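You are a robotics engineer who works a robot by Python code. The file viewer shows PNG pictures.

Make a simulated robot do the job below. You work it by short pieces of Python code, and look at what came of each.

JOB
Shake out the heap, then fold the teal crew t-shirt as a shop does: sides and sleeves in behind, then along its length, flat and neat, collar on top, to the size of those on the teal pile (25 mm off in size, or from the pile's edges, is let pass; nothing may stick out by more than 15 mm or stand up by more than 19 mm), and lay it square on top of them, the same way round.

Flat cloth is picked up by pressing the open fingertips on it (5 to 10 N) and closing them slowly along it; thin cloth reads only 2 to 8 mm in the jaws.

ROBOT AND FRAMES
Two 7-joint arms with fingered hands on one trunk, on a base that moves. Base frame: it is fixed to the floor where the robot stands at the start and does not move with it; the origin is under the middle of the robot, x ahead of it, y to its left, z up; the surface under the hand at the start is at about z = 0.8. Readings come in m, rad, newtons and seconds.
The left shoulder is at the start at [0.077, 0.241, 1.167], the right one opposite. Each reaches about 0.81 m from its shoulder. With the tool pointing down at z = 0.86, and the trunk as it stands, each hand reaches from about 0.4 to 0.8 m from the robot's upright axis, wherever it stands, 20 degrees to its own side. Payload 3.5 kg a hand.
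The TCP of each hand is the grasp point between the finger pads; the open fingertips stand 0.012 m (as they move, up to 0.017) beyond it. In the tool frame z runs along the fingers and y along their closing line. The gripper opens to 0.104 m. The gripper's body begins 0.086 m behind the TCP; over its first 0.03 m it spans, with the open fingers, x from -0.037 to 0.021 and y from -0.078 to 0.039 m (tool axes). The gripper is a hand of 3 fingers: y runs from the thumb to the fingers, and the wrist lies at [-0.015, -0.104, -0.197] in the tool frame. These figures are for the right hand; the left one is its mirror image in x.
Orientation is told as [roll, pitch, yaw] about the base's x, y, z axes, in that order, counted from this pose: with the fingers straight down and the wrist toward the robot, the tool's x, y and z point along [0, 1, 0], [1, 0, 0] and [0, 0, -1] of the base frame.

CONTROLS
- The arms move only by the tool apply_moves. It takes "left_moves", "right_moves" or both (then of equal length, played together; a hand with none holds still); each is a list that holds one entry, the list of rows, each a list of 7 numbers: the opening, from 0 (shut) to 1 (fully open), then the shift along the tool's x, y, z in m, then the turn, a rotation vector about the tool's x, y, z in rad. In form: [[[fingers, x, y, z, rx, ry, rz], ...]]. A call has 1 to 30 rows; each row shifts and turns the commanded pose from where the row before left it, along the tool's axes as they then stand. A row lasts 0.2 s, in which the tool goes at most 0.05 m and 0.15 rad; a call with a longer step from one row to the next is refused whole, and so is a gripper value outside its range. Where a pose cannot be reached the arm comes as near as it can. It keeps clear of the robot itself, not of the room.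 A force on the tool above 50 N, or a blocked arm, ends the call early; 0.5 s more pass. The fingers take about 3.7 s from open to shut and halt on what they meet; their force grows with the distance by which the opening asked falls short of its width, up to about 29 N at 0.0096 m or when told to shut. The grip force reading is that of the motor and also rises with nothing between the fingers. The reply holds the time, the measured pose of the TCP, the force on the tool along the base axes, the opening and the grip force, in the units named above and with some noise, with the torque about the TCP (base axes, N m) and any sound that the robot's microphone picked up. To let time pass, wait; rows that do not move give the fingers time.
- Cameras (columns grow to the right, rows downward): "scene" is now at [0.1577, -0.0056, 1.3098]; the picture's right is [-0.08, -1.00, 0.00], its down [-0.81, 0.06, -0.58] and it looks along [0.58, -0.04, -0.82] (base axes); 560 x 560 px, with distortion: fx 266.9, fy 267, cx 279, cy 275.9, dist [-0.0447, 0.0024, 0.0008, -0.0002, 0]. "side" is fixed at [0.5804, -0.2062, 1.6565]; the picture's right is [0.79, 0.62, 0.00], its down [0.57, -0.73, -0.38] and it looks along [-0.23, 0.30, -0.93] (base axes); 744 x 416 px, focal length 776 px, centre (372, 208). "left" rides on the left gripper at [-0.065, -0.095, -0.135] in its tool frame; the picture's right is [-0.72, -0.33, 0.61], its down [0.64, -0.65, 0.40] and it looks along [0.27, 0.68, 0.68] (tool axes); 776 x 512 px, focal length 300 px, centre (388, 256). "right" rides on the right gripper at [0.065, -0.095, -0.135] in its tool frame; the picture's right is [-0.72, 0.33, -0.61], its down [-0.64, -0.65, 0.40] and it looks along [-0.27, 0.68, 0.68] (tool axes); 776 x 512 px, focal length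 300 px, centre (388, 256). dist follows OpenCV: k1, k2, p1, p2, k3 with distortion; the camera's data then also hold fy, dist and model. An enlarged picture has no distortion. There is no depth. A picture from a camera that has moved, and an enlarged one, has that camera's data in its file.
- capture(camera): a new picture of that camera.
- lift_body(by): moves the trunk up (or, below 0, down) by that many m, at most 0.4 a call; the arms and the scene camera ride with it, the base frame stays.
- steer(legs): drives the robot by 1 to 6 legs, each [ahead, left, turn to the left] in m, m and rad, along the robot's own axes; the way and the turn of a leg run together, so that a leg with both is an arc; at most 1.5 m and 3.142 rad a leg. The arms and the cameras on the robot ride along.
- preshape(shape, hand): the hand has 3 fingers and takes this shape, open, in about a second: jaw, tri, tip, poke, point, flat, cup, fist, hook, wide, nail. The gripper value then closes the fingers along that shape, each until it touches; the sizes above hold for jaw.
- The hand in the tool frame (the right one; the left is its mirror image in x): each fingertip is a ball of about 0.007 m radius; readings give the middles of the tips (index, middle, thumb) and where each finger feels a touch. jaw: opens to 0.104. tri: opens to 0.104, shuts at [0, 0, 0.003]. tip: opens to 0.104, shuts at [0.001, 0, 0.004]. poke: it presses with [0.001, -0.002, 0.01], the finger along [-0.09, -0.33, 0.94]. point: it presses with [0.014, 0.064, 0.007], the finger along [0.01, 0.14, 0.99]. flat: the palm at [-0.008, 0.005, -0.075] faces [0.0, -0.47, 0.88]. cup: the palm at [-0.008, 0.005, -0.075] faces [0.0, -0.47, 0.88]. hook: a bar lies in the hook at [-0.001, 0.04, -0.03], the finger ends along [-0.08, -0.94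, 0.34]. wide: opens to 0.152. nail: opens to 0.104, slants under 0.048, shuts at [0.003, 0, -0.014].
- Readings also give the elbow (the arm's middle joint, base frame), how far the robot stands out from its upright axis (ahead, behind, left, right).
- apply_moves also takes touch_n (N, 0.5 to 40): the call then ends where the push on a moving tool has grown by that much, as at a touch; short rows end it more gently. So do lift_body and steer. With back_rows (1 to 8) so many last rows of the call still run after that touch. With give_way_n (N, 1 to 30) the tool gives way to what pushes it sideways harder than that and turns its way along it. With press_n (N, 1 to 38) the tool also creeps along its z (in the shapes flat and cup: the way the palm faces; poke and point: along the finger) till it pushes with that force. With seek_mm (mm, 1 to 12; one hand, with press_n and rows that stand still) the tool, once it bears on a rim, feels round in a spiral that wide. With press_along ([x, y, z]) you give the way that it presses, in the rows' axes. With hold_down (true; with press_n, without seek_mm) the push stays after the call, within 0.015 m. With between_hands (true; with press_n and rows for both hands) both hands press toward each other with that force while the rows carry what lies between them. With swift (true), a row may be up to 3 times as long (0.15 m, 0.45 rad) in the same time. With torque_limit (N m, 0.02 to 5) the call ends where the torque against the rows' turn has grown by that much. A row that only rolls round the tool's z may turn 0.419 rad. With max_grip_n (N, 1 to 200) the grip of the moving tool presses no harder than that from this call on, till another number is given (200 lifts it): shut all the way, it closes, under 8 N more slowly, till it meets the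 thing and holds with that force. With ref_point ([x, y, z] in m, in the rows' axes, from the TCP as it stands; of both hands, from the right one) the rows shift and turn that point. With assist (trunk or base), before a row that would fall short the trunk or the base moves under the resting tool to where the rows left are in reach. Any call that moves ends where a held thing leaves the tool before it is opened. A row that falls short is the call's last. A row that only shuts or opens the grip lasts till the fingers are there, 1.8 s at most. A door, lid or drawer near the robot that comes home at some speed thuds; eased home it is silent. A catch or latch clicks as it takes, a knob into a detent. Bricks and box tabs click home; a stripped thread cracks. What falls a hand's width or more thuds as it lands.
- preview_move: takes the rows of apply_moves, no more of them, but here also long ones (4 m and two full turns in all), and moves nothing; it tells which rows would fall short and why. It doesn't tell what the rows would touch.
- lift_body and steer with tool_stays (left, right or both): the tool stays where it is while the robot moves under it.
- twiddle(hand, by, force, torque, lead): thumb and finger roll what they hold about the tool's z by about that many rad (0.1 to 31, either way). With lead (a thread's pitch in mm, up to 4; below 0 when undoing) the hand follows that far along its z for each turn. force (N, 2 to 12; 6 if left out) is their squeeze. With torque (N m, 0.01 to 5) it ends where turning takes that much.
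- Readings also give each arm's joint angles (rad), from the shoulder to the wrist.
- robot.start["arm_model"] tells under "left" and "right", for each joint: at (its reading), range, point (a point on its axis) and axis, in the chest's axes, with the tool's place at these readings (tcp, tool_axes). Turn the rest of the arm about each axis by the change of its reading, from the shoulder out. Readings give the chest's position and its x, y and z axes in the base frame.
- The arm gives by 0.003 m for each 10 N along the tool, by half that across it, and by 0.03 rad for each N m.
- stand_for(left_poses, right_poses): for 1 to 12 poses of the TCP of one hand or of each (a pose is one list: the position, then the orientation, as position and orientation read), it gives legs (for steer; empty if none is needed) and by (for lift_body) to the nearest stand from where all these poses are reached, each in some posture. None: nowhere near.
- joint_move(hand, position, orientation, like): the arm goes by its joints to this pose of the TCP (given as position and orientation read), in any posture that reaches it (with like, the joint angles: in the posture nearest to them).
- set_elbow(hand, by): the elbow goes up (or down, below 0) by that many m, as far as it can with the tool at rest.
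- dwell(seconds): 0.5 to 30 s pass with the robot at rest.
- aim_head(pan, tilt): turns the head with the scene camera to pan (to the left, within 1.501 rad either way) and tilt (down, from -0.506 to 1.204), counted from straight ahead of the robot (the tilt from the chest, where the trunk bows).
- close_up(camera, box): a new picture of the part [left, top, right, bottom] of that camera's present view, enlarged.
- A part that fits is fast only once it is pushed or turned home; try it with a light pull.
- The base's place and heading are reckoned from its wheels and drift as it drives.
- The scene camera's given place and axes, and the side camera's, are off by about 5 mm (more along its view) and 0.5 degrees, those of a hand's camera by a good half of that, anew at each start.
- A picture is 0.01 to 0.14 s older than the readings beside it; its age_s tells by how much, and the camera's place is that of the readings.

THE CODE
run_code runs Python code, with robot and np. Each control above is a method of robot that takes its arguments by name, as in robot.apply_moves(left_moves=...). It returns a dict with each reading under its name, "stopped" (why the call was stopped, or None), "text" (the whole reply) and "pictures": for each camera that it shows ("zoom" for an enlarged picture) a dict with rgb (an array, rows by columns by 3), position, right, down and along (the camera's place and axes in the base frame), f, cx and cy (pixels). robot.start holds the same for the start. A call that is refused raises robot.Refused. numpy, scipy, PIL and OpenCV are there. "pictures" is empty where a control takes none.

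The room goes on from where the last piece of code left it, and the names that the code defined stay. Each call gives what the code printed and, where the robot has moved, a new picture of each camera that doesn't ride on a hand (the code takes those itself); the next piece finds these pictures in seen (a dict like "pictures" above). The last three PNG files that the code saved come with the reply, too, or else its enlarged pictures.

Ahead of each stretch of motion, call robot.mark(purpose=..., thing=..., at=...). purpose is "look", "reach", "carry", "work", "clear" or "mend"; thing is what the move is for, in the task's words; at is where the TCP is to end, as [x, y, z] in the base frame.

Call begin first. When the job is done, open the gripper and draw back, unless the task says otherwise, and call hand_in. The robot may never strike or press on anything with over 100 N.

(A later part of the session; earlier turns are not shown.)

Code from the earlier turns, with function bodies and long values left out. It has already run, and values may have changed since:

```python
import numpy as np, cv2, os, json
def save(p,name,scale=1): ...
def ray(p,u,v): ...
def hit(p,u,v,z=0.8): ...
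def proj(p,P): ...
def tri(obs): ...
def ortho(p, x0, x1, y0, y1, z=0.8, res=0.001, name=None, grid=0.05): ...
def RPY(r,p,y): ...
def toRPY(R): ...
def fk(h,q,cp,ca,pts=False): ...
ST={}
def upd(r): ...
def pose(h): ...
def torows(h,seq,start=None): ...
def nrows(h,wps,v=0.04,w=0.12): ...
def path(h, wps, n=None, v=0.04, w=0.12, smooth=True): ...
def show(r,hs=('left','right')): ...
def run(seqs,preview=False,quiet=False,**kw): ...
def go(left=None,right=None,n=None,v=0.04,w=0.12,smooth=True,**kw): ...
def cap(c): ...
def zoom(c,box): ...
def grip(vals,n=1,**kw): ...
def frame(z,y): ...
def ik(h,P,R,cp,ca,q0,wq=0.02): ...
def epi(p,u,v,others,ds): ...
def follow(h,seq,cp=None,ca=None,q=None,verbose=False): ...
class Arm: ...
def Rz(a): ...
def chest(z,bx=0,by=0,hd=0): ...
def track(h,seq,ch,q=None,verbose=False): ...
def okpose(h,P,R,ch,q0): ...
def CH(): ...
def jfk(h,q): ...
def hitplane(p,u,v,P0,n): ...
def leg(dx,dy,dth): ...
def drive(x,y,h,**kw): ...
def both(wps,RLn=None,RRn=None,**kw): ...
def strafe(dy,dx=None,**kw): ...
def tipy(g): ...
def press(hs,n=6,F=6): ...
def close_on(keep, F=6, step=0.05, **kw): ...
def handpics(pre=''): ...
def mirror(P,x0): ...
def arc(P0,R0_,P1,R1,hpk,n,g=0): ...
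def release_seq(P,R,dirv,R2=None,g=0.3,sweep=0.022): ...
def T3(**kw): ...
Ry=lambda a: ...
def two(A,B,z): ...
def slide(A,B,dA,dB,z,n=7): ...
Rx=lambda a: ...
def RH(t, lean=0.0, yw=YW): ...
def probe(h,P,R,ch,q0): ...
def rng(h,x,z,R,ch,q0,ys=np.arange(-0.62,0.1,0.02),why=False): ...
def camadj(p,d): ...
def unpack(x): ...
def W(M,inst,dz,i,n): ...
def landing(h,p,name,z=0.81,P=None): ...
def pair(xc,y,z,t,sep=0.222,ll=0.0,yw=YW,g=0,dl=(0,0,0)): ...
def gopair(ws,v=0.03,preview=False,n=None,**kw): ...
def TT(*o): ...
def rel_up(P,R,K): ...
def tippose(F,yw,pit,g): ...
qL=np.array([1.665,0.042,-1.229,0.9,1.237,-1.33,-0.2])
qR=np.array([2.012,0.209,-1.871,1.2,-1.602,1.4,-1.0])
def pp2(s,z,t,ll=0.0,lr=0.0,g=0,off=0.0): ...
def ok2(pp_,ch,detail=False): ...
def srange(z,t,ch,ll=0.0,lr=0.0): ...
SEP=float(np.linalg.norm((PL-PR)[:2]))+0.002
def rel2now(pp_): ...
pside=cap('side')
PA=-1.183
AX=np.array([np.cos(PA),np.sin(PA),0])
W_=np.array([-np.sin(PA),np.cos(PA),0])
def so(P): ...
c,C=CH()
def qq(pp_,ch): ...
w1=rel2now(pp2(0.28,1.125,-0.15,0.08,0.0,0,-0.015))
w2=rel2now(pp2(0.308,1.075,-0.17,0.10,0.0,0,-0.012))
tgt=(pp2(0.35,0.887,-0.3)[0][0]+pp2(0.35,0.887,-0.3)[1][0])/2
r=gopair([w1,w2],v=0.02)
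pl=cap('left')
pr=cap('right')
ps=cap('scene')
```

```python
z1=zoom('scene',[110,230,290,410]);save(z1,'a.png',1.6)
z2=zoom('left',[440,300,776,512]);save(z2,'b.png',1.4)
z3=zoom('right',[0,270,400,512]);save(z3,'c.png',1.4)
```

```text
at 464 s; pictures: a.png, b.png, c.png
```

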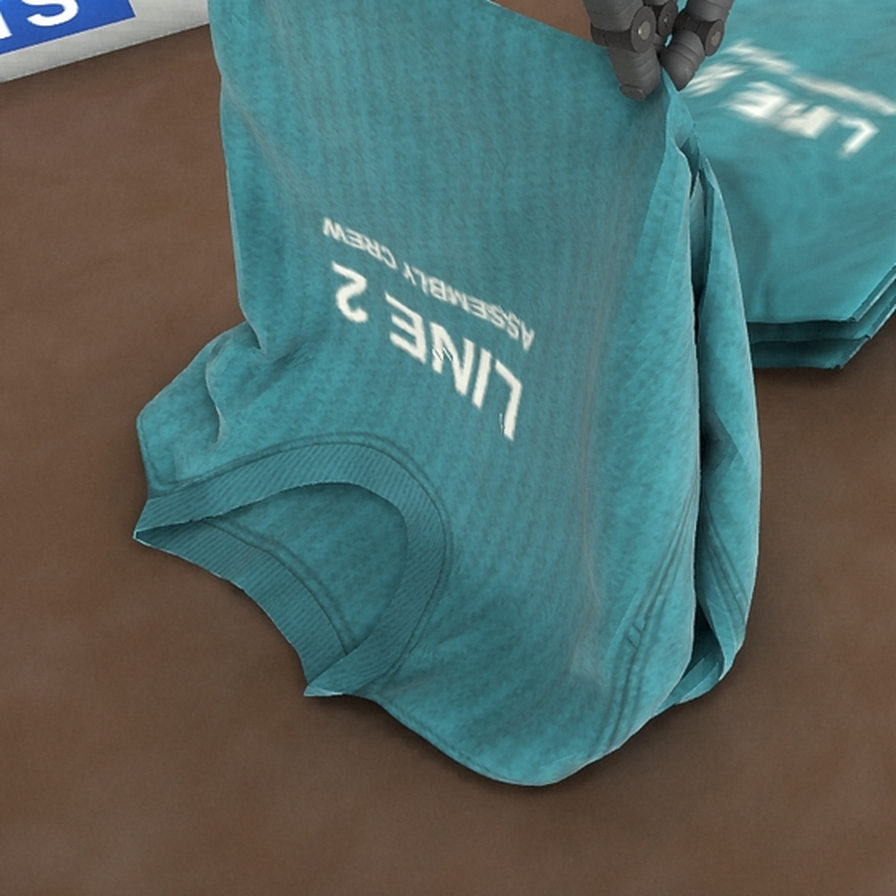

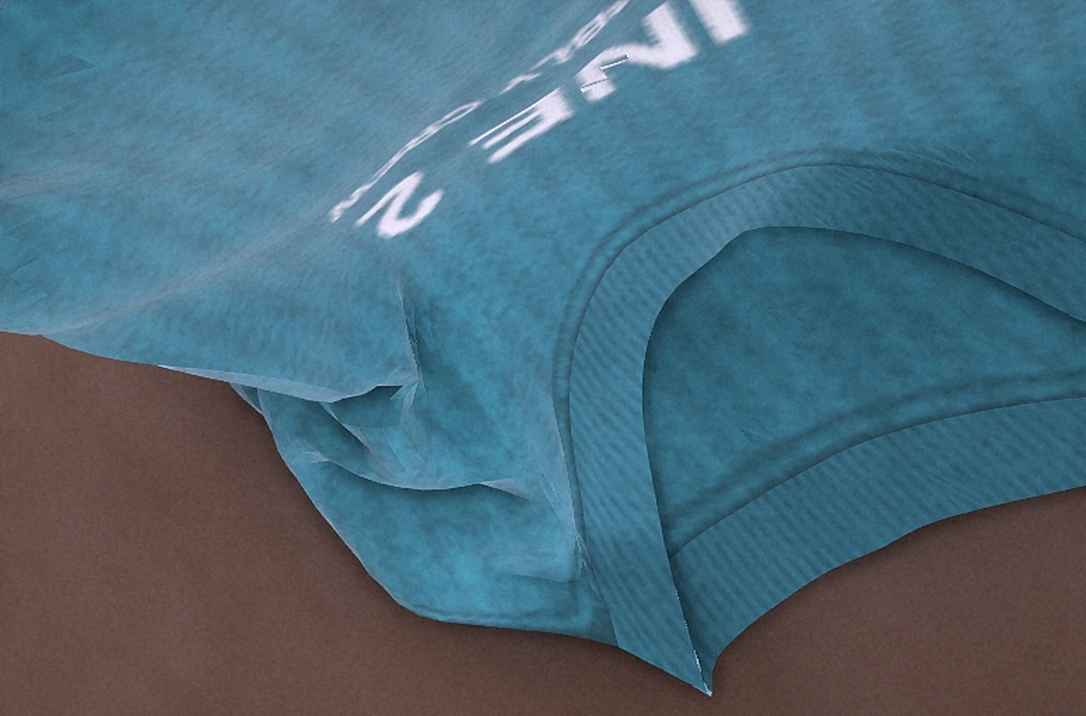

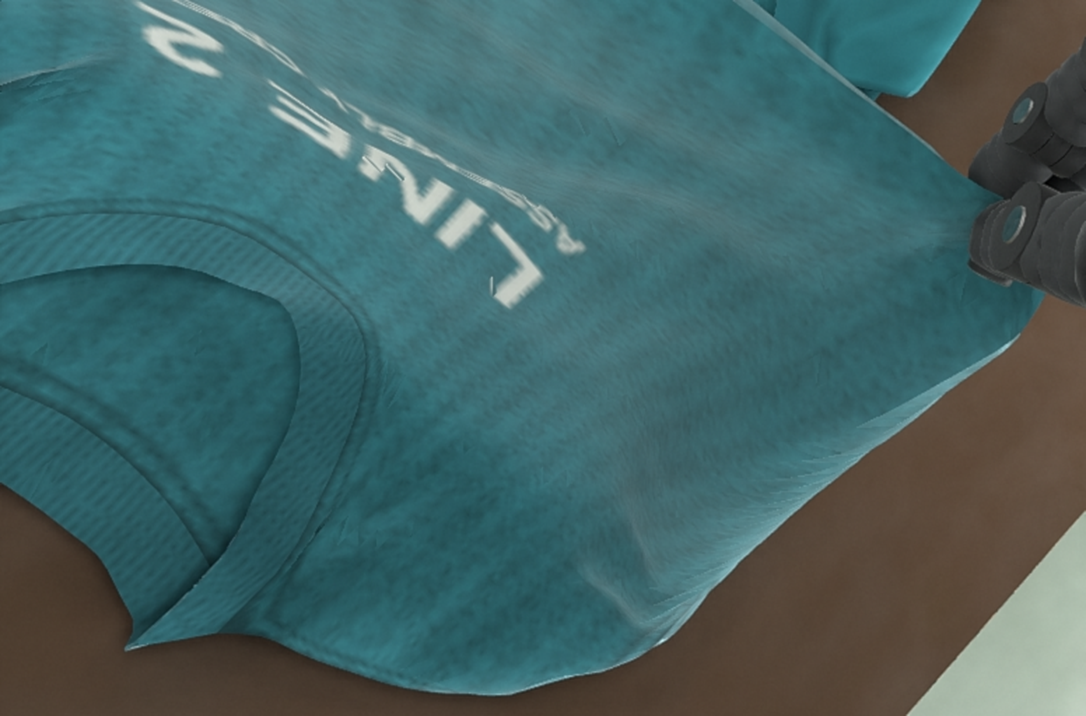

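```python
X,res=TT((z1,1.6,305,693),(z3,1.4,128,650));print('nN',so(X),res)
X,res=TT((z1,1.6,135,538),(z2,1.4,710,694));print('nF',so(X),res)
X,res=TT((z1,1.6,540,785),(z3,1.4,510,695));print('sN',so(X),res)
X,res=TT((z1,1.6,138,425),(z2,1.4,410,612));print('sF',so(X),res)
for nm,(u,v) in (('nN',(305,693)),('sN',(540,785)),('sN2',(610,750)),('sN3',(690,660)),('hemN',(715,690))):print(nm,so(hit(z1,u/1.6,v/1.6,0.81)),so(hit(z1,u/1.6,v/1.6,0.84)))
for nm,(u,v) in (('nN',(128,650)),('sN',(510,695)),('sN2',(665,640)),('sN3',(730,565))):print(nm,so(hit(z3,u/1.4,v/1.4,0.81)),so(hit(z3,u/1.4,v/1.4,0.84)))
for nm,(u,v) in (('nF',(710,694)),('sF',(410,612)),('sF2',(290,465)),('sF3',(235,388))):print(nm,so(hit(z2,u/1.4,v/1.4,0.81)),so(hit(z2,u/1.4,v/1.4,0.84)))
```

```text
nN (-0.2531, -0.0406, 0.8096) [0.0005 0.0005]
nF (-0.2448, 0.0983, 0.807) [0.0006 0.0006]
sN (-0.2261, -0.1525, 0.8009) [0.002 0.002]
sF (-0.2011, 0.1568, 0.81) [0.0009 0.0009]
nN (-0.2536, -0.0405, 0.81) (-0.2593, -0.0599, 0.84)
sN (-0.2267, -0.1576, 0.81) (-0.2339, -0.1707, 0.84)
sN2 (-0.1987, -0.1726, 0.81) (-0.2074, -0.1848, 0.84)
sN3 (-0.1463, -0.1757, 0.81) (-0.1579, -0.1877, 0.84)
hemN (-0.1517, -0.1941, 0.81) (-0.1629, -0.2052, 0.84)
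nN (-0.2525, -0.0409, 0.81) (-0.2438, -0.0419, 0.84)
sN (-0.2257, -0.1493, 0.81) (-0.219, -0.1425, 0.84)
sN2 (-0.1927, -0.1892, 0.81) (-0.1884, -0.1794, 0.84)
sN3 (-0.1619, -0.1965, 0.81) (-0.1598, -0.1862, 0.84)
nF (-0.2445, 0.0981, 0.81) (-0.2364, 0.092, 0.84)
sF (-0.2018, 0.1574, 0.81) (-0.1969, 0.1469, 0.84)
sF2 (-0.1532, 0.1634, 0.81) (-0.1518, 0.1525, 0.84)
sF3 (-0.1251, 0.1644, 0.81) (-0.1258, 0.1534, 0.84)
at 464 s; pictures: none, as the robot has not moved
```

```python
z4=zoom('scene',[195,245,295,395]);save(z4,'a.png',1.8)
z5=zoom('scene',[210,315,290,395]);save(z5,'b.png',1.6)
print(ST['head pan, tilt'])
import os;print(sorted(os.listdir('.'))[:80])
```

```text
[0.0, 0.75]
['.link', '.mark', '.new', '.shown', 'a.png', 'a_l.png', 'a_o.png', 'a_o2.png', 'a_o3.png', 'a_pl.png', 'a_pr.png', 'a_ps.png', 'a_r.png', 'a_scene.png', 'a_side.png', 'a_z.png', 'a_zd.png', 'a_zl.png', 'a_zp.png', 'a_zr.png', 'a_zs.png', 'b.png', 'c.png', 'l.png', 'now.json', 'o1.png', 'o2.png', 'pics', 'printed.txt', 'r.png', 's1.png', 'z.png', 'zp.png']
at 468 s; pictures: a.png, b.png
```

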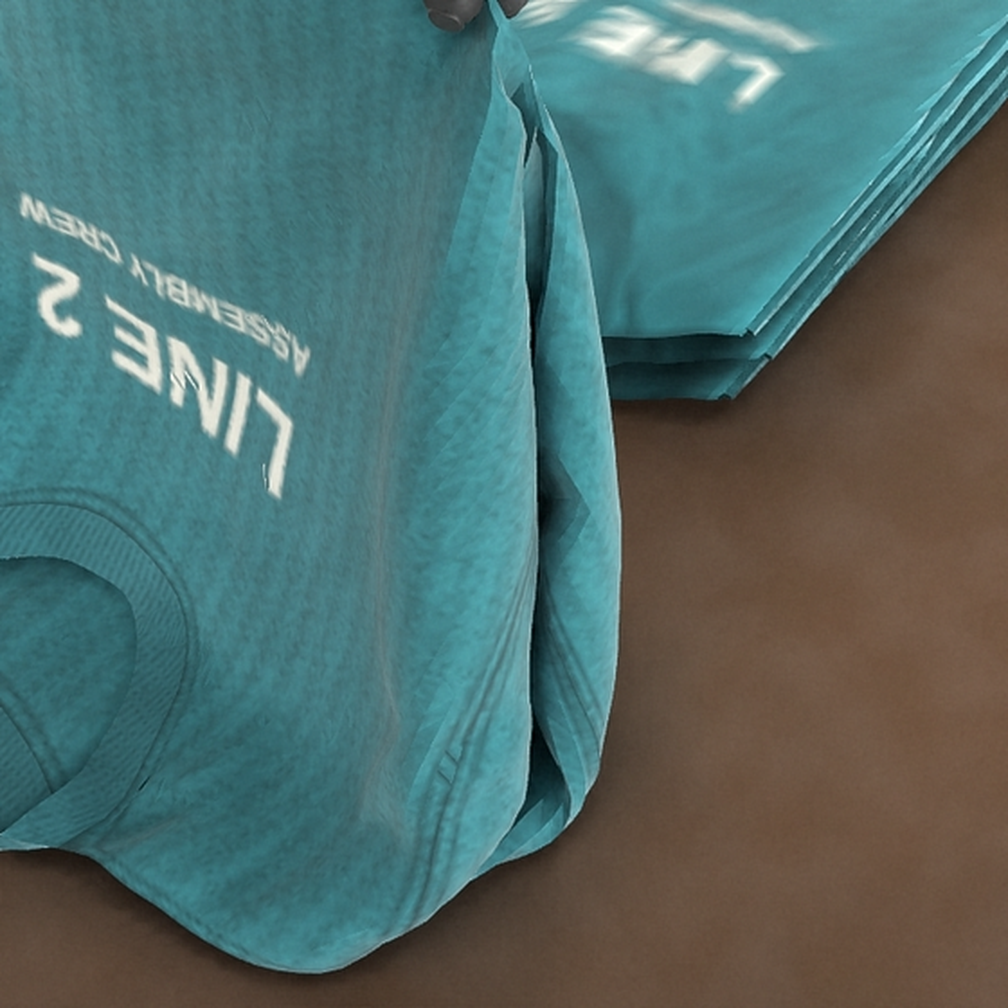

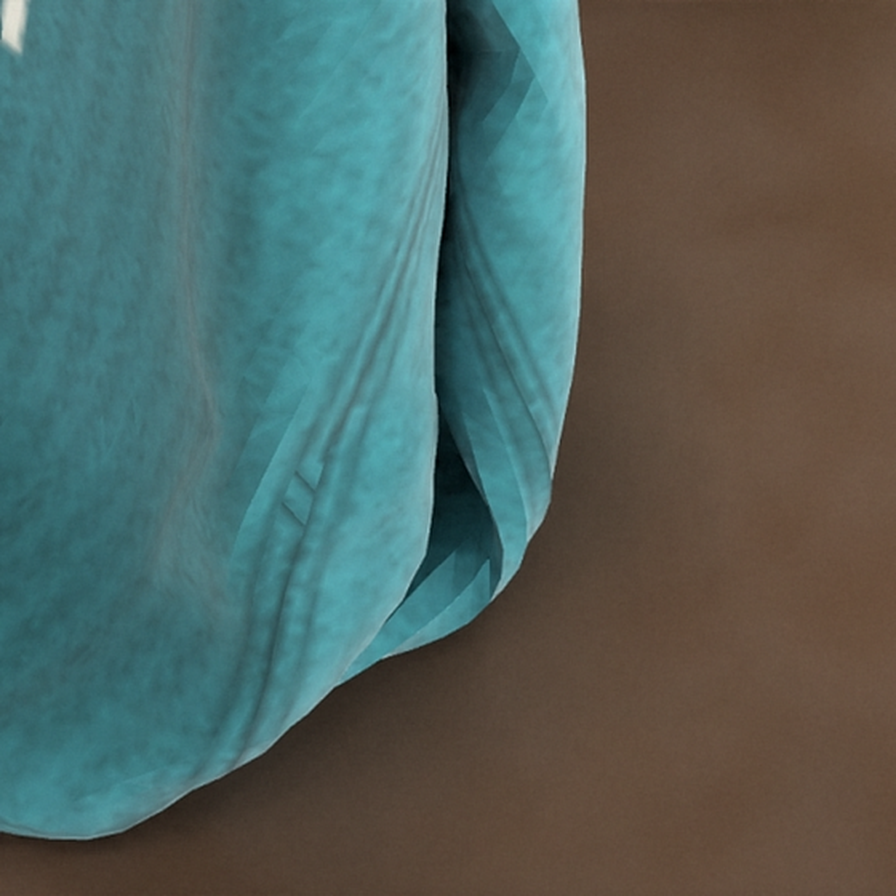

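```python
def gp(C,z,yw,t=0.0,ll=0.0,lr=0.0,g=0,sep=None):
    sep=SEP if sep is None else sep
    w_=np.array([-np.sin(yw),np.cos(yw),0]);C=np.array([C[0],C[1],z])
    return (C+w_*sep/2,RH(t,ll,yw),g),(C-w_*sep/2,RH(t,lr,yw),g)
def okp(pp_,ch):
    for h,(P,R,g),q0 in (('left',pp_[0],qL),('right',pp_[1],qR)):
        q,e,w,m=probe(h,P,R,ch,q0)
        if not(e<0.002 and q[3]>0.6 and m>0.06 and w[0]>0.25): return False
    return True
import time;t0=time.time()
# robot frame: shirt axis yaw yw, lateral distance d; range of a (along axis)
for yw in (-0.6,-0.85,-1.1,-1.45):
  ax=np.array([np.cos(yw),np.sin(yw)]);w_=np.array([-np.sin(yw),np.cos(yw)])
  for d in (0.35,0.42,0.5):
    o=[]
    for cz in (1.2,1.12):
      ch=chest(cz)
      for z in (0.82,0.95):
        aa=[round(float(a),2) for a in np.arange(-0.3,0.7,0.05) if okp(gp(ax*a+w_*d,z,yw,0.0,0.05),ch)]
        o.append((cz,z,(min(aa),max(aa)) if aa else None))
    print(yw,d,o)
print(time.time()-t0)
x0,y0,h0=ST['robot x, y, heading'];Cn=(pose('left')[0]+pose('right')[0])/2-np.array([x0,y0,0]);print('now a,d',Cn@AX,Cn@W_,PA-h0)
```

```text
-0.6 0.35 [(1.2, 0.82, (0.3, 0.5)), (1.2, 0.95, (0.35, 0.55)), (1.12, 0.82, (0.35, 0.55)), (1.12, 0.95, (0.4, 0.55))]
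-0.6 0.42 [(1.2, 0.82, (0.3, 0.45)), (1.2, 0.95, (0.3, 0.5)), (1.12, 0.82, (0.3, 0.5)), (1.12, 0.95, (0.35, 0.5))]
-0.6 0.5 [(1.2, 0.82, None), (1.2, 0.95, (0.45, 0.45)), (1.12, 0.82, (0.45, 0.45)), (1.12, 0.95, (0.4, 0.45))]
-0.85 0.35 [(1.2, 0.82, (0.3, 0.45)), (1.2, 0.95, (0.35, 0.45)), (1.12, 0.82, (0.35, 0.5)), (1.12, 0.95, (0.4, 0.5))]
-0.85 0.42 [(1.2, 0.82, (0.2, 0.4)), (1.2, 0.95, (0.25, 0.4)), (1.12, 0.82, (0.25, 0.45)), (1.12, 0.95, (0.3, 0.45))]
-0.85 0.5 [(1.2, 0.82, (0.25, 0.3)), (1.2, 0.95, (0.25, 0.35)), (1.12, 0.82, (0.25, 0.4)), (1.12, 0.95, (0.25, 0.4))]
-1.1 0.35 [(1.2, 0.82, (0.3, 0.35)), (1.2, 0.95, (0.35, 0.4)), (1.12, 0.82, (0.35, 0.4)), (1.12, 0.95, None)]
-1.1 0.42 [(1.2, 0.82, (0.15, 0.3)), (1.2, 0.95, (0.2, 0.35)), (1.12, 0.82, (0.25, 0.35)), (1.12, 0.95, (0.3, 0.35))]
-1.1 0.5 [(1.2, 0.82, (0.15, 0.2)), (1.2, 0.95, (0.15, 0.25)), (1.12, 0.82, (0.15, 0.3)), (1.12, 0.95, (0.15, 0.3))]
-1.45 0.35 [(1.2, 0.82, None), (1.2, 0.95, None), (1.12, 0.82, None), (1.12, 0.95, None)]
-1.45 0.42 [(1.2, 0.82, (0.05, 0.2)), (1.2, 0.95, (0.2, 0.25)), (1.12, 0.82, (0.25, 0.25)), (1.12, 0.95, None)]
-1.45 0.5 [(1.2, 0.82, (0.05, 0.05)), (1.2, 0.95, (0.05, 0.1)), (1.12, 0.82, (0.05, 0.15)), (1.12, 0.95, (-0.0, 0.15))]
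8.401072263717651
now a,d 0.42644148245016406 0.4673442783919649 -0.5800000000000001
at 468 s; pictures: none, as the robot has not moved
```

```python
A2=-1.45;ax2=np.array([np.cos(A2),np.sin(A2),0]);w2_=np.array([-np.sin(A2),np.cos(A2),0])
hd=A2+0.58;Ct=np.array([0.345,-0.14,0]);B=Ct-ax2*0.426-w2_*0.467;print(B,hd)
robot.mark(purpose='mend',thing='teal t-shirt: lay it back face down to re-fold the near side',at=[0.33,0.02,0.835])
drive(B[0],B[1],hd)
print(pose('left')[0],pose('right')[0])
pl=cap('left');pr=cap('right');ps=cap('scene')
save(ps,'a.png',1.5);save(pl,'b.png',1.2);save(pr,'c.png',1.2)
```

```text
[-0.1699  0.2266  0.    ] -0.87
t 471.3 stopped: None
left [0.4447, -0.1365, 1.0753] [0.099, 0.166, -1.45] F [0.0, 0.6, -0.9] w 0.0 gf 29.3 q [1.564, 0.37, -0.745, 0.855, 0.97, -1.541, -0.328]
right [0.2324, -0.161, 1.0752] [-0.002, 0.169, -1.454] F [-0.6, -0.2, -0.3] w 0.0 gf 28.4 q [1.972, -0.232, -1.695, 0.911, -1.723, 1.649, -1.461]
  > stops so far: 2
base [-0.1765, 0.218, -0.875] [0.72, 0.24, 0.4, 0.3]
[ 0.4447 -0.1365  1.0753] [ 0.2324 -0.161   1.0752]
at 471 s; pictures: scene, side, a.png, b.png, c.png
```

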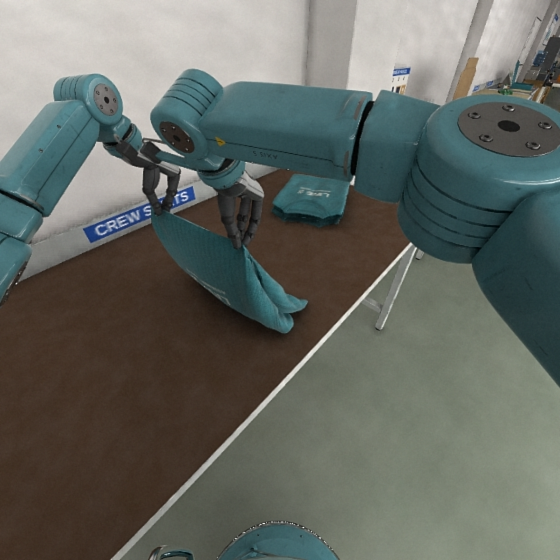

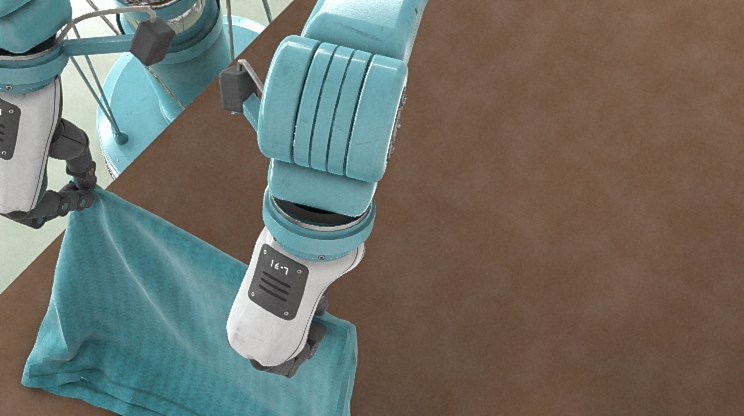

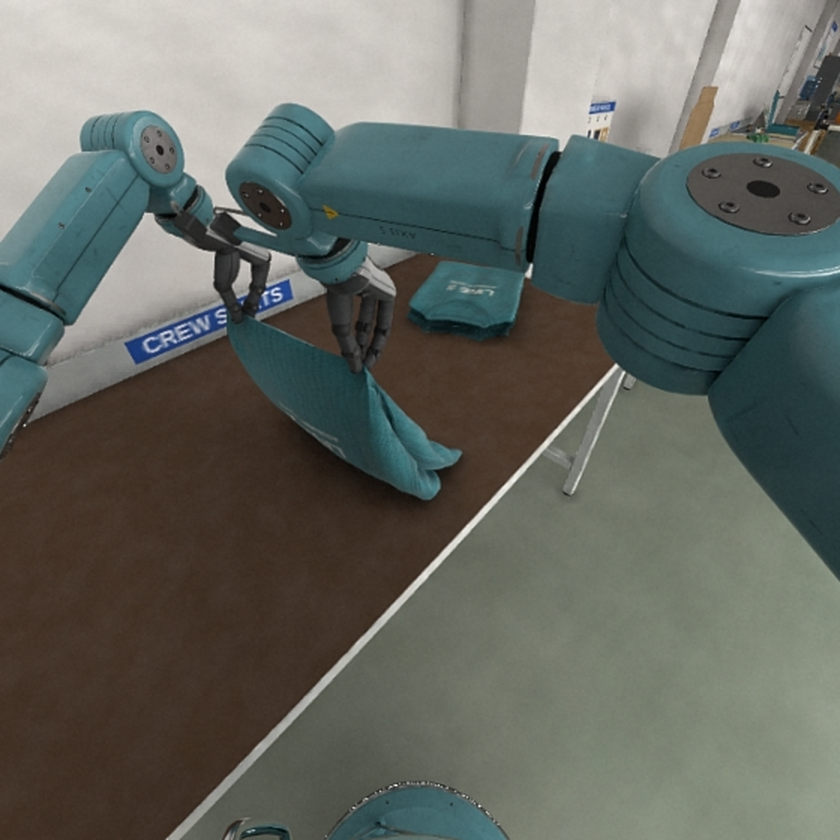

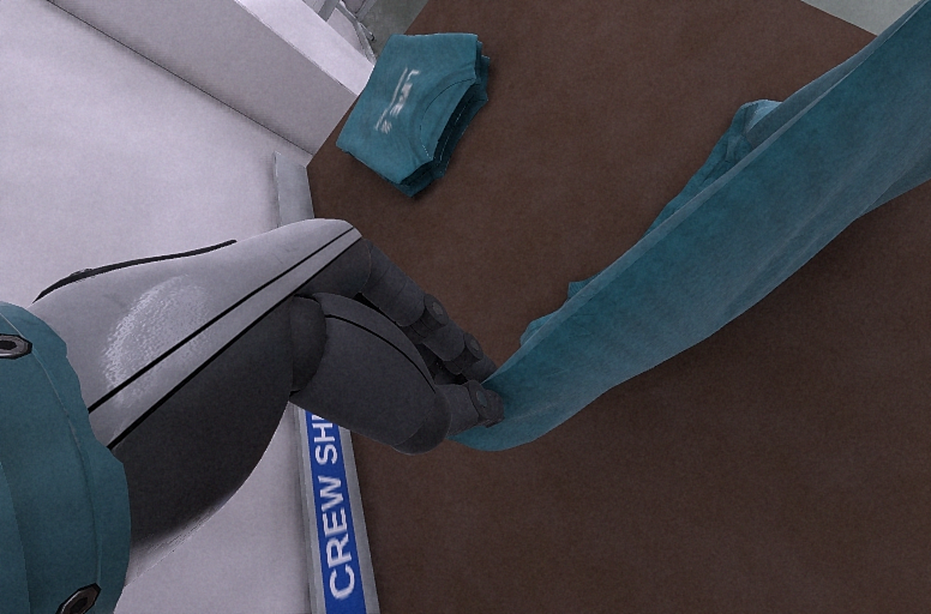

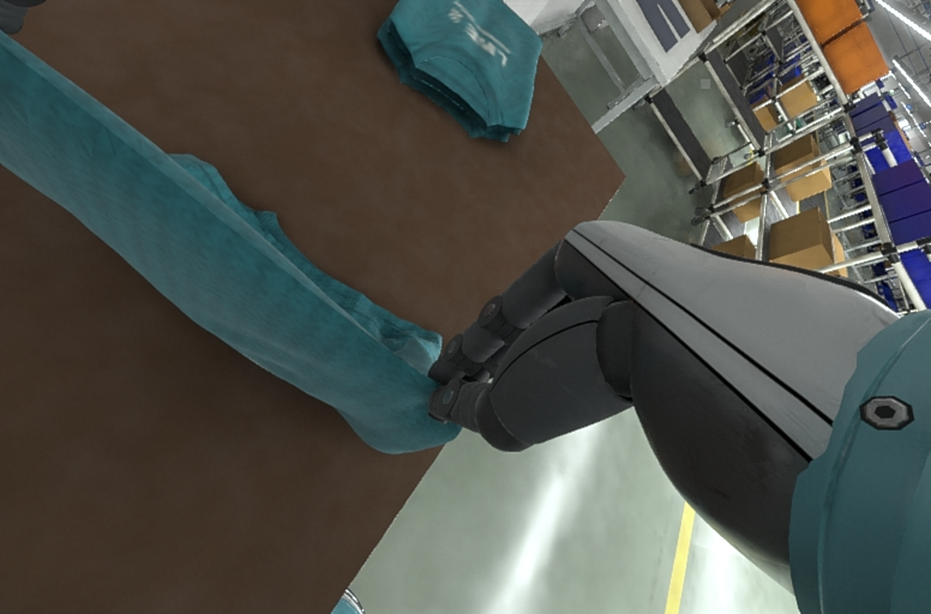

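```python
C0=(pose('left')[0]+pose('right')[0])/2
for back,t_,dd,lr in ((0.17,-0.3,0.0,0.0),(0.17,-0.3,-0.02,0.05),(0.15,-0.3,-0.01,0.05),(0.17,-0.4,-0.01,0.05)):
    ws=[gp(C0-ax2*back*0.6+w2_*dd*0.5,0.96,A2,-0.25,0.08,lr/2),gp(C0-ax2*back+w2_*dd,0.838,A2,t_,0.05,lr)]
    print(back,t_,dd,lr,[ (h,[np.round(x,3) for x in track(h,path(h,[w[i] for w in ws],10),CH())]) for h,i in (('left',0),('right',1))])
z1=zoom('scene',[200,240,330,350]);save(z1,'a.png',1.4)
z2=zoom('left',[420,50,720,330]);save(z2,'b.png',1.4)
```

```text
0.17 -0.3 0.0 0.0 [('left', [array([ 0.991,  0.903, -0.965,  1.463,  1.164, -1.19 , -0.163]), np.float64(0.0), np.float64(0.817)]), ('right', [array([ 1.26 , -0.351, -1.571,  1.11 , -2.319,  1.664, -1.104]), np.float64(0.006), np.float64(0.05)])]
0.17 -0.3 -0.02 0.05 [('left', [array([ 0.98 ,  0.914, -0.983,  1.544,  1.137, -1.193, -0.084]), np.float64(0.0), np.float64(0.814)]), ('right', [array([ 1.499, -0.316, -1.867,  1.262, -1.993,  1.473, -0.865]), np.float64(0.0), np.float64(0.086)])]
0.15 -0.3 -0.01 0.05 [('left', [array([ 1.02 ,  0.843, -0.98 ,  1.43 ,  1.136, -1.205, -0.138]), np.float64(0.0), np.float64(0.802)]), ('right', [array([ 1.495, -0.313, -1.855,  1.184, -1.994,  1.451, -0.942]), np.float64(0.0), np.float64(0.088)])]
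0.17 -0.4 -0.01 0.05 [('left', [array([ 1.058,  0.851, -1.03 ,  1.427,  1.149, -1.289, -0.127]), np.float64(0.0), np.float64(0.718)]), ('right', [array([ 1.481, -0.303, -1.825,  1.189, -1.936,  1.418, -0.961]), np.float64(0.0), np.float64(0.098)])]
at 473 s; pictures: a.png, b.png
```

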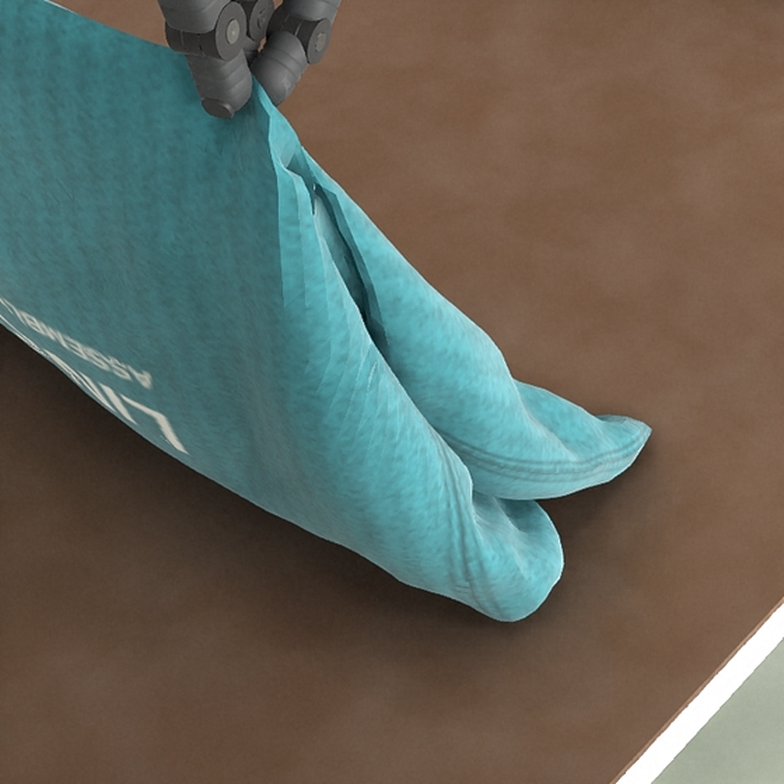

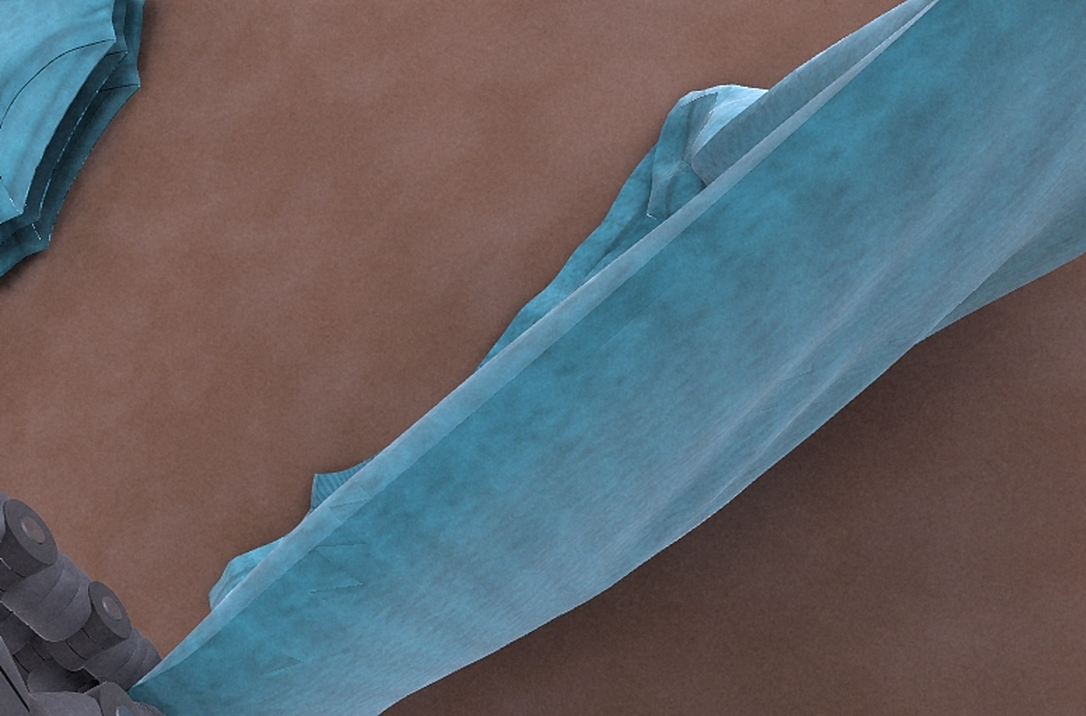

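```python
X,res=TT((z2,1.4,313,473),(pr,1.2,273,212));print('nF',X,res)
print('sF',hit(z2,235/1.4,560/1.4,0.81),hit(pr,212/1.2,163/1.2,0.81))
print('near shoulder',hit(z1,520/1.4,620/1.4,0.805),'hem near',hit(z1,650/1.4,430/1.4,0.81))
print('edge',hit(ps,170/1.5,835/1.5,0.8),hit(ps,610/1.5,372/1.5,0.8), hit(pside,2,287,0.8),hit(pside,290,2,0.8))
ortho(pside,0.05,0.65,-0.45,0.35,z=0.81,res=0.001,name='a.png')
```

```text
nF [ 0.4266 -0.277   0.824 ] [0.0012 0.0012]
sF [ 0.4963 -0.2705  0.81  ] [ 0.5061 -0.2723  0.81  ]
near shoulder [ 0.1567 -0.2082  0.805 ] hem near [ 0.1736 -0.3241  0.81  ]
edge [0.1041 0.2686 0.8   ] [ 0.0548 -0.7572  0.8   ] [ 0.0933 -0.2715  0.8   ] [0.0959 0.2323 0.8   ]
at 473 s; pictures: a.png
```

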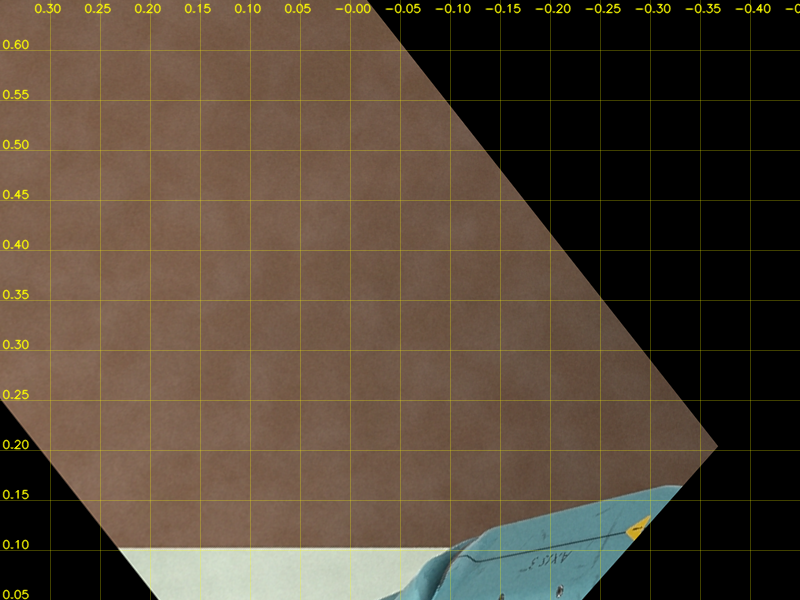

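```python
ws=[gp(C0-ax2*0.10-w2_*0.008,0.975,A2,-0.22,0.08,0.025),gp(C0-ax2*0.165-w2_*0.016,0.875,A2,-0.3,0.05,0.05)]
r=gopair(ws,v=0.03)
if not r['stopped']:
    d=-ax2*0.075+w2_*0.03;strafe(d[1],d[0])
pl=cap('left');pr=cap('right');ps=cap('scene');pside=cap('side')
save(ps,'a.png',1.5);save(pside,'b.png',1.5);save(pr,'c.png',1.2)
```

```text
t 475.3 stopped: None
left [0.4091, 0.0267, 0.8744] [0.047, 0.302, -1.45] F [0.5, 0.4, -0.2] w 0.0 gf 29.1 q [0.876, 0.822, -0.672, 1.564, 1.042, -1.419, -0.155]
right [0.1963, 0.0011, 0.8748] [0.052, 0.3, -1.447] F [-0.7, -0.8, -0.2] w 0.0 gf 29.5 q [1.442, -0.281, -1.67, 1.299, -2.114, 1.642, -0.941]
  > left joints allow a turn about the tool's z of: [1.222, -2.793]
  > right joints allow a turn about the tool's z of: [0.349, -1.571]
  > stops so far: 2
t 476.7 stopped: None
left [0.43, 0.1022, 0.8747] [0.047, 0.3, -1.452] F [-0.1, 0.2, -0.7] w 0.0 gf 29.1 q [0.878, 0.822, -0.672, 1.562, 1.042, -1.419, -0.155]
right [0.2171, 0.0769, 0.8752] [0.054, 0.3, -1.448] F [-1.1, -0.2, 0.2] w 0.0 gf 29.2 q [1.443, -0.279, -1.67, 1.299, -2.114, 1.641, -0.942]
  > stops so far: 2
base [-0.1548, 0.2974, -0.876]
at 477 s; pictures: scene, side, a.png, b.png, c.png
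```

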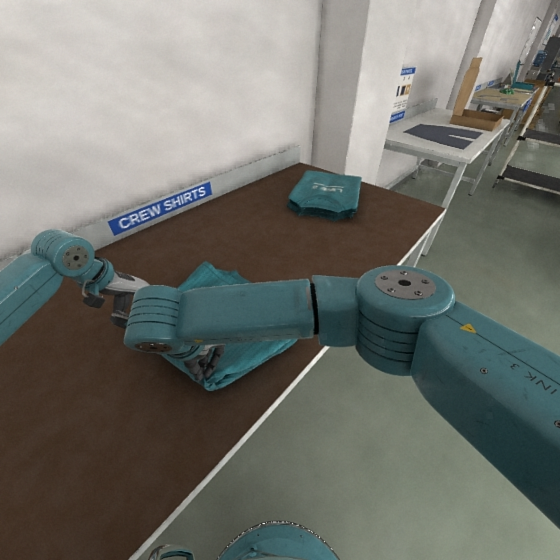

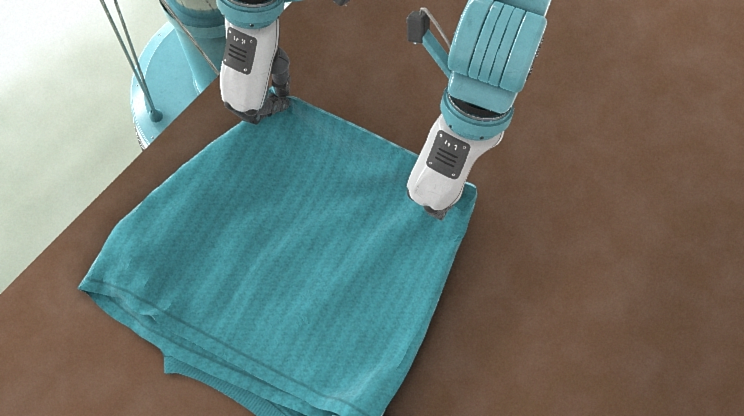

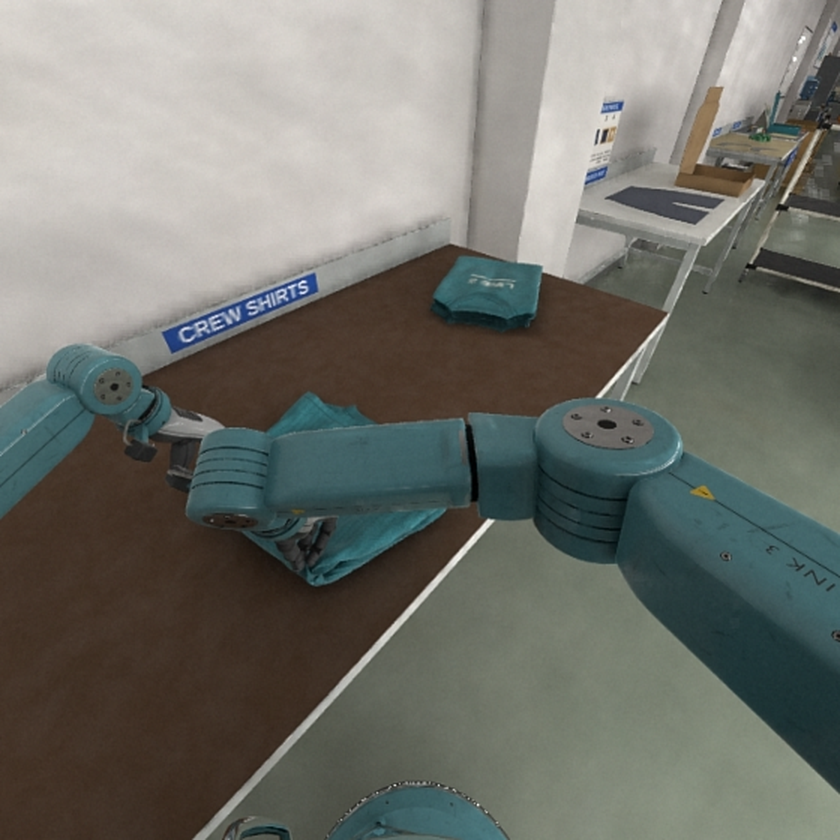

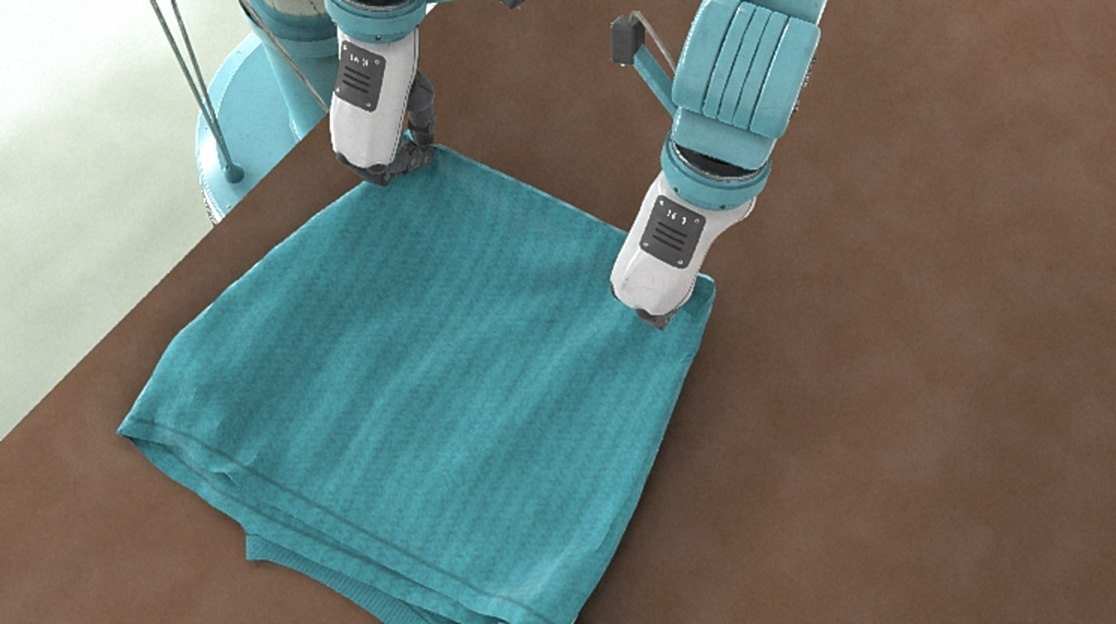

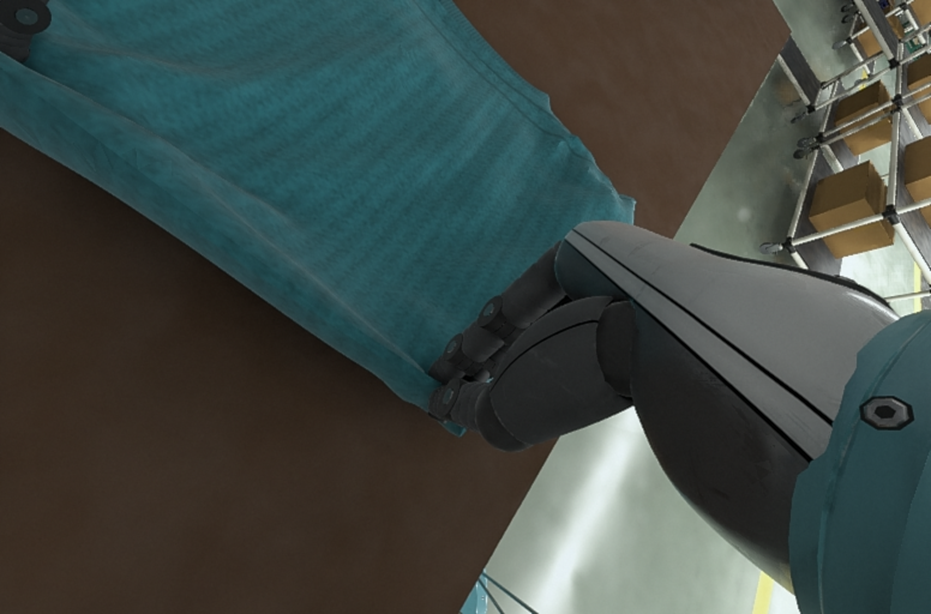

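```python
ortho(pside,0.05,0.65,-0.40,0.40,z=0.825,res=0.0008,name='a.png')
ortho(pl,0.05,0.65,-0.40,0.40,z=0.825,res=0.0008,name='b.png')
ortho(pr,0.05,0.65,-0.40,0.40,z=0.825,res=0.0008,name='c.png')
```

```text
at 477 s; pictures: a.png, b.png, c.png
```

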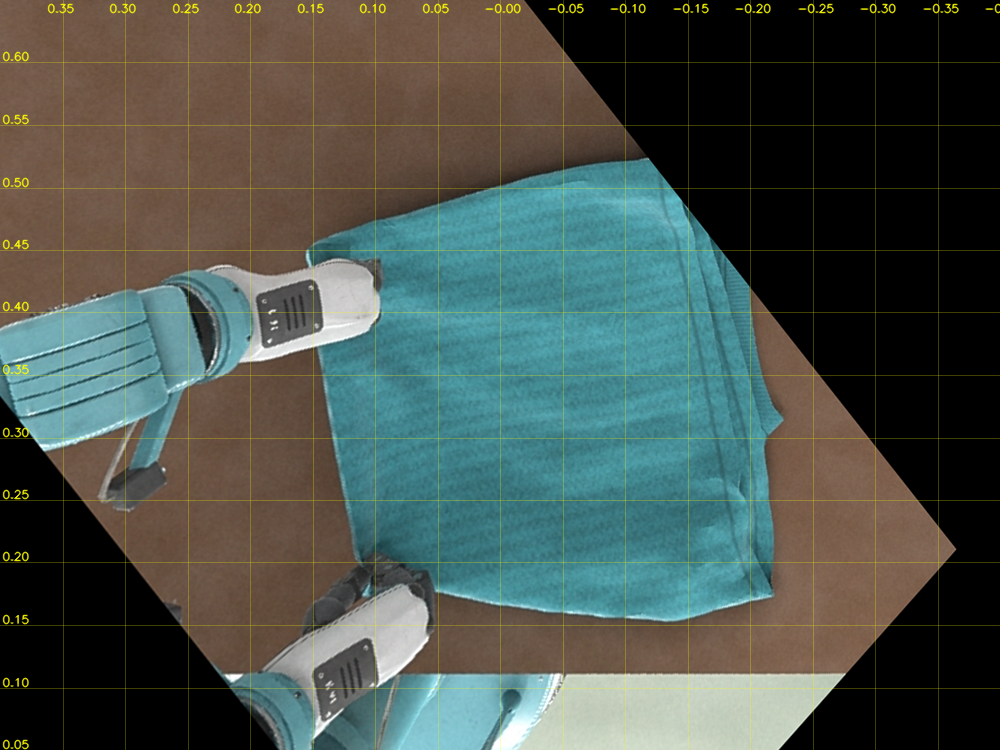

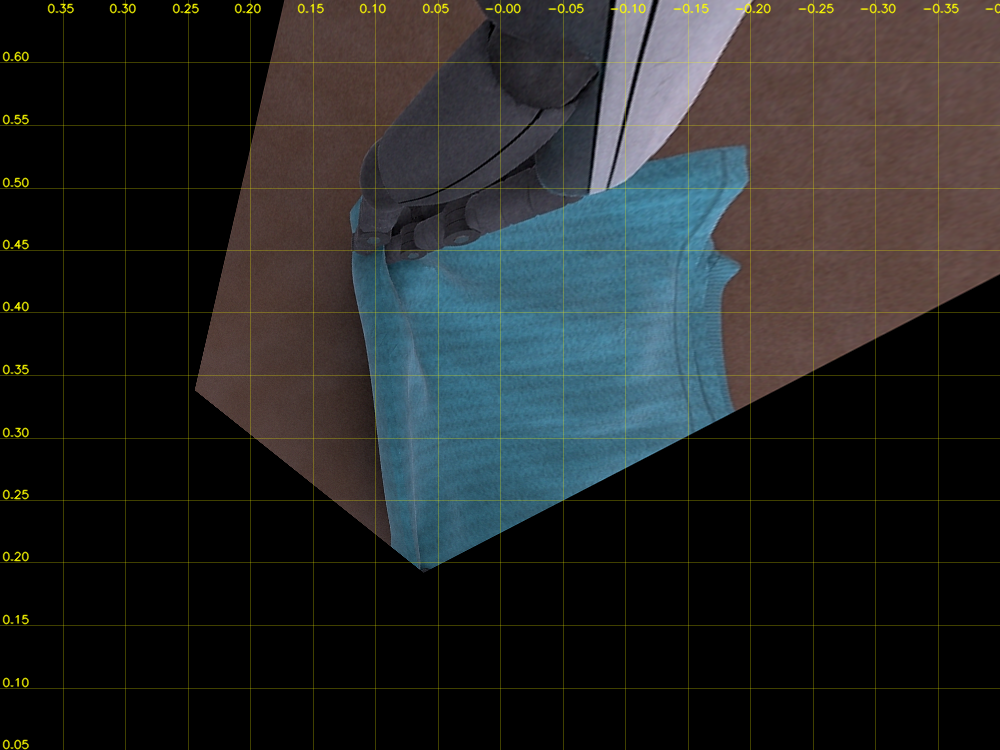

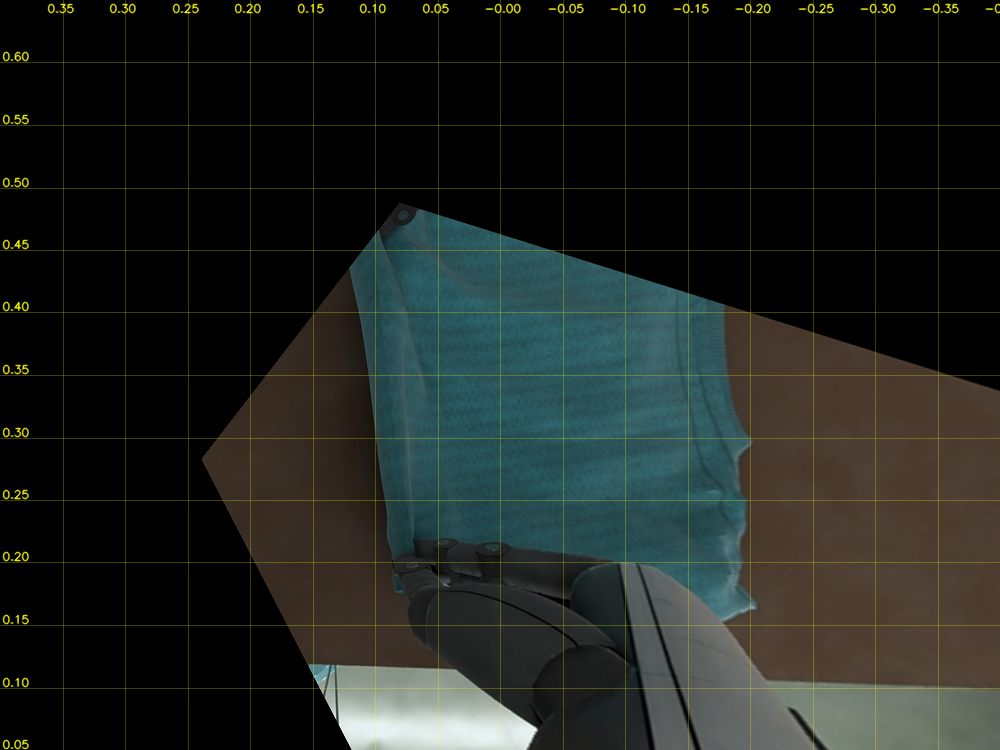

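```python
def basefor(Cw,hd):
    # base pose that brings the present hand-pair centre to Cw with heading hd
    x0,y0,h0=ST['robot x, y, heading'];C=(pose('left')[0]+pose('right')[0])/2
    rel=Rz(-h0)@(C-np.array([x0,y0,0]));B=np.array([Cw[0],Cw[1],0])-Rz(hd)@np.array([rel[0],rel[1],0]);return B[0],B[1],hd
A3=-1.575
b=basefor((0.372,0.125),ST['robot x, y, heading'][2]+(A3-A2));print(b)
drive(*b)
ax3=np.array([np.cos(A3),np.sin(A3),0]);w3=np.array([-np.sin(A3),np.cos(A3),0])
C0=(pose('left')[0]+pose('right')[0])/2;print(C0)
ws=[gp(C0-ax3*0.012-w3*0.004,0.836,A3,-0.3,0.05,0.05)]
gopair(ws,v=0.015,preview=True)
```

```text
(np.float64(-0.07670411078503003), np.float64(0.3908664438484396), -1.001)
t 478.7 stopped: None
left [0.4778, 0.1211, 0.8746] [0.047, 0.302, -1.578] F [-0.3, 0.2, -0.5] w 0.0 gf 28.5 q [0.878, 0.82, -0.672, 1.562, 1.042, -1.419, -0.154]
right [0.2636, 0.1228, 0.8751] [0.054, 0.3, -1.576] F [-1.2, 0.0, 0.7] w 0.0 gf 28.7 q [1.442, -0.279, -1.67, 1.299, -2.114, 1.641, -0.942]
  > stops so far: 2
base [-0.0789, 0.3832, -1.003] [0.59, 0.24, 0.53, 0.3]
[0.3707 0.122  0.8749]
left (array([ 0.8129,  0.8568, -0.7305,  1.5675,  1.0361, -1.2991, -0.1421]), np.float64(6.363073119023722e-05), np.float64(0.7080244775468127))
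right (array([ 1.4361, -0.3142, -1.8096,  1.261 , -2.0717,  1.5274, -0.881 ]), np.float64(5.1842157029725184e-05), np.float64(0.08719916232415797))
preview 3 rows: every row is in reach
left fingertips at the last pose, as now bent (base frame): [[0.468, 0.136, 0.833], [0.484, 0.134, 0.834], [0.474, 0.149, 0.838]]
right fingertips at the last pose, as now bent (base frame): [[0.265, 0.135, 0.833], [0.251, 0.134, 0.832], [0.258, 0.145, 0.836]]
at 479 s; pictures: scene, side
```

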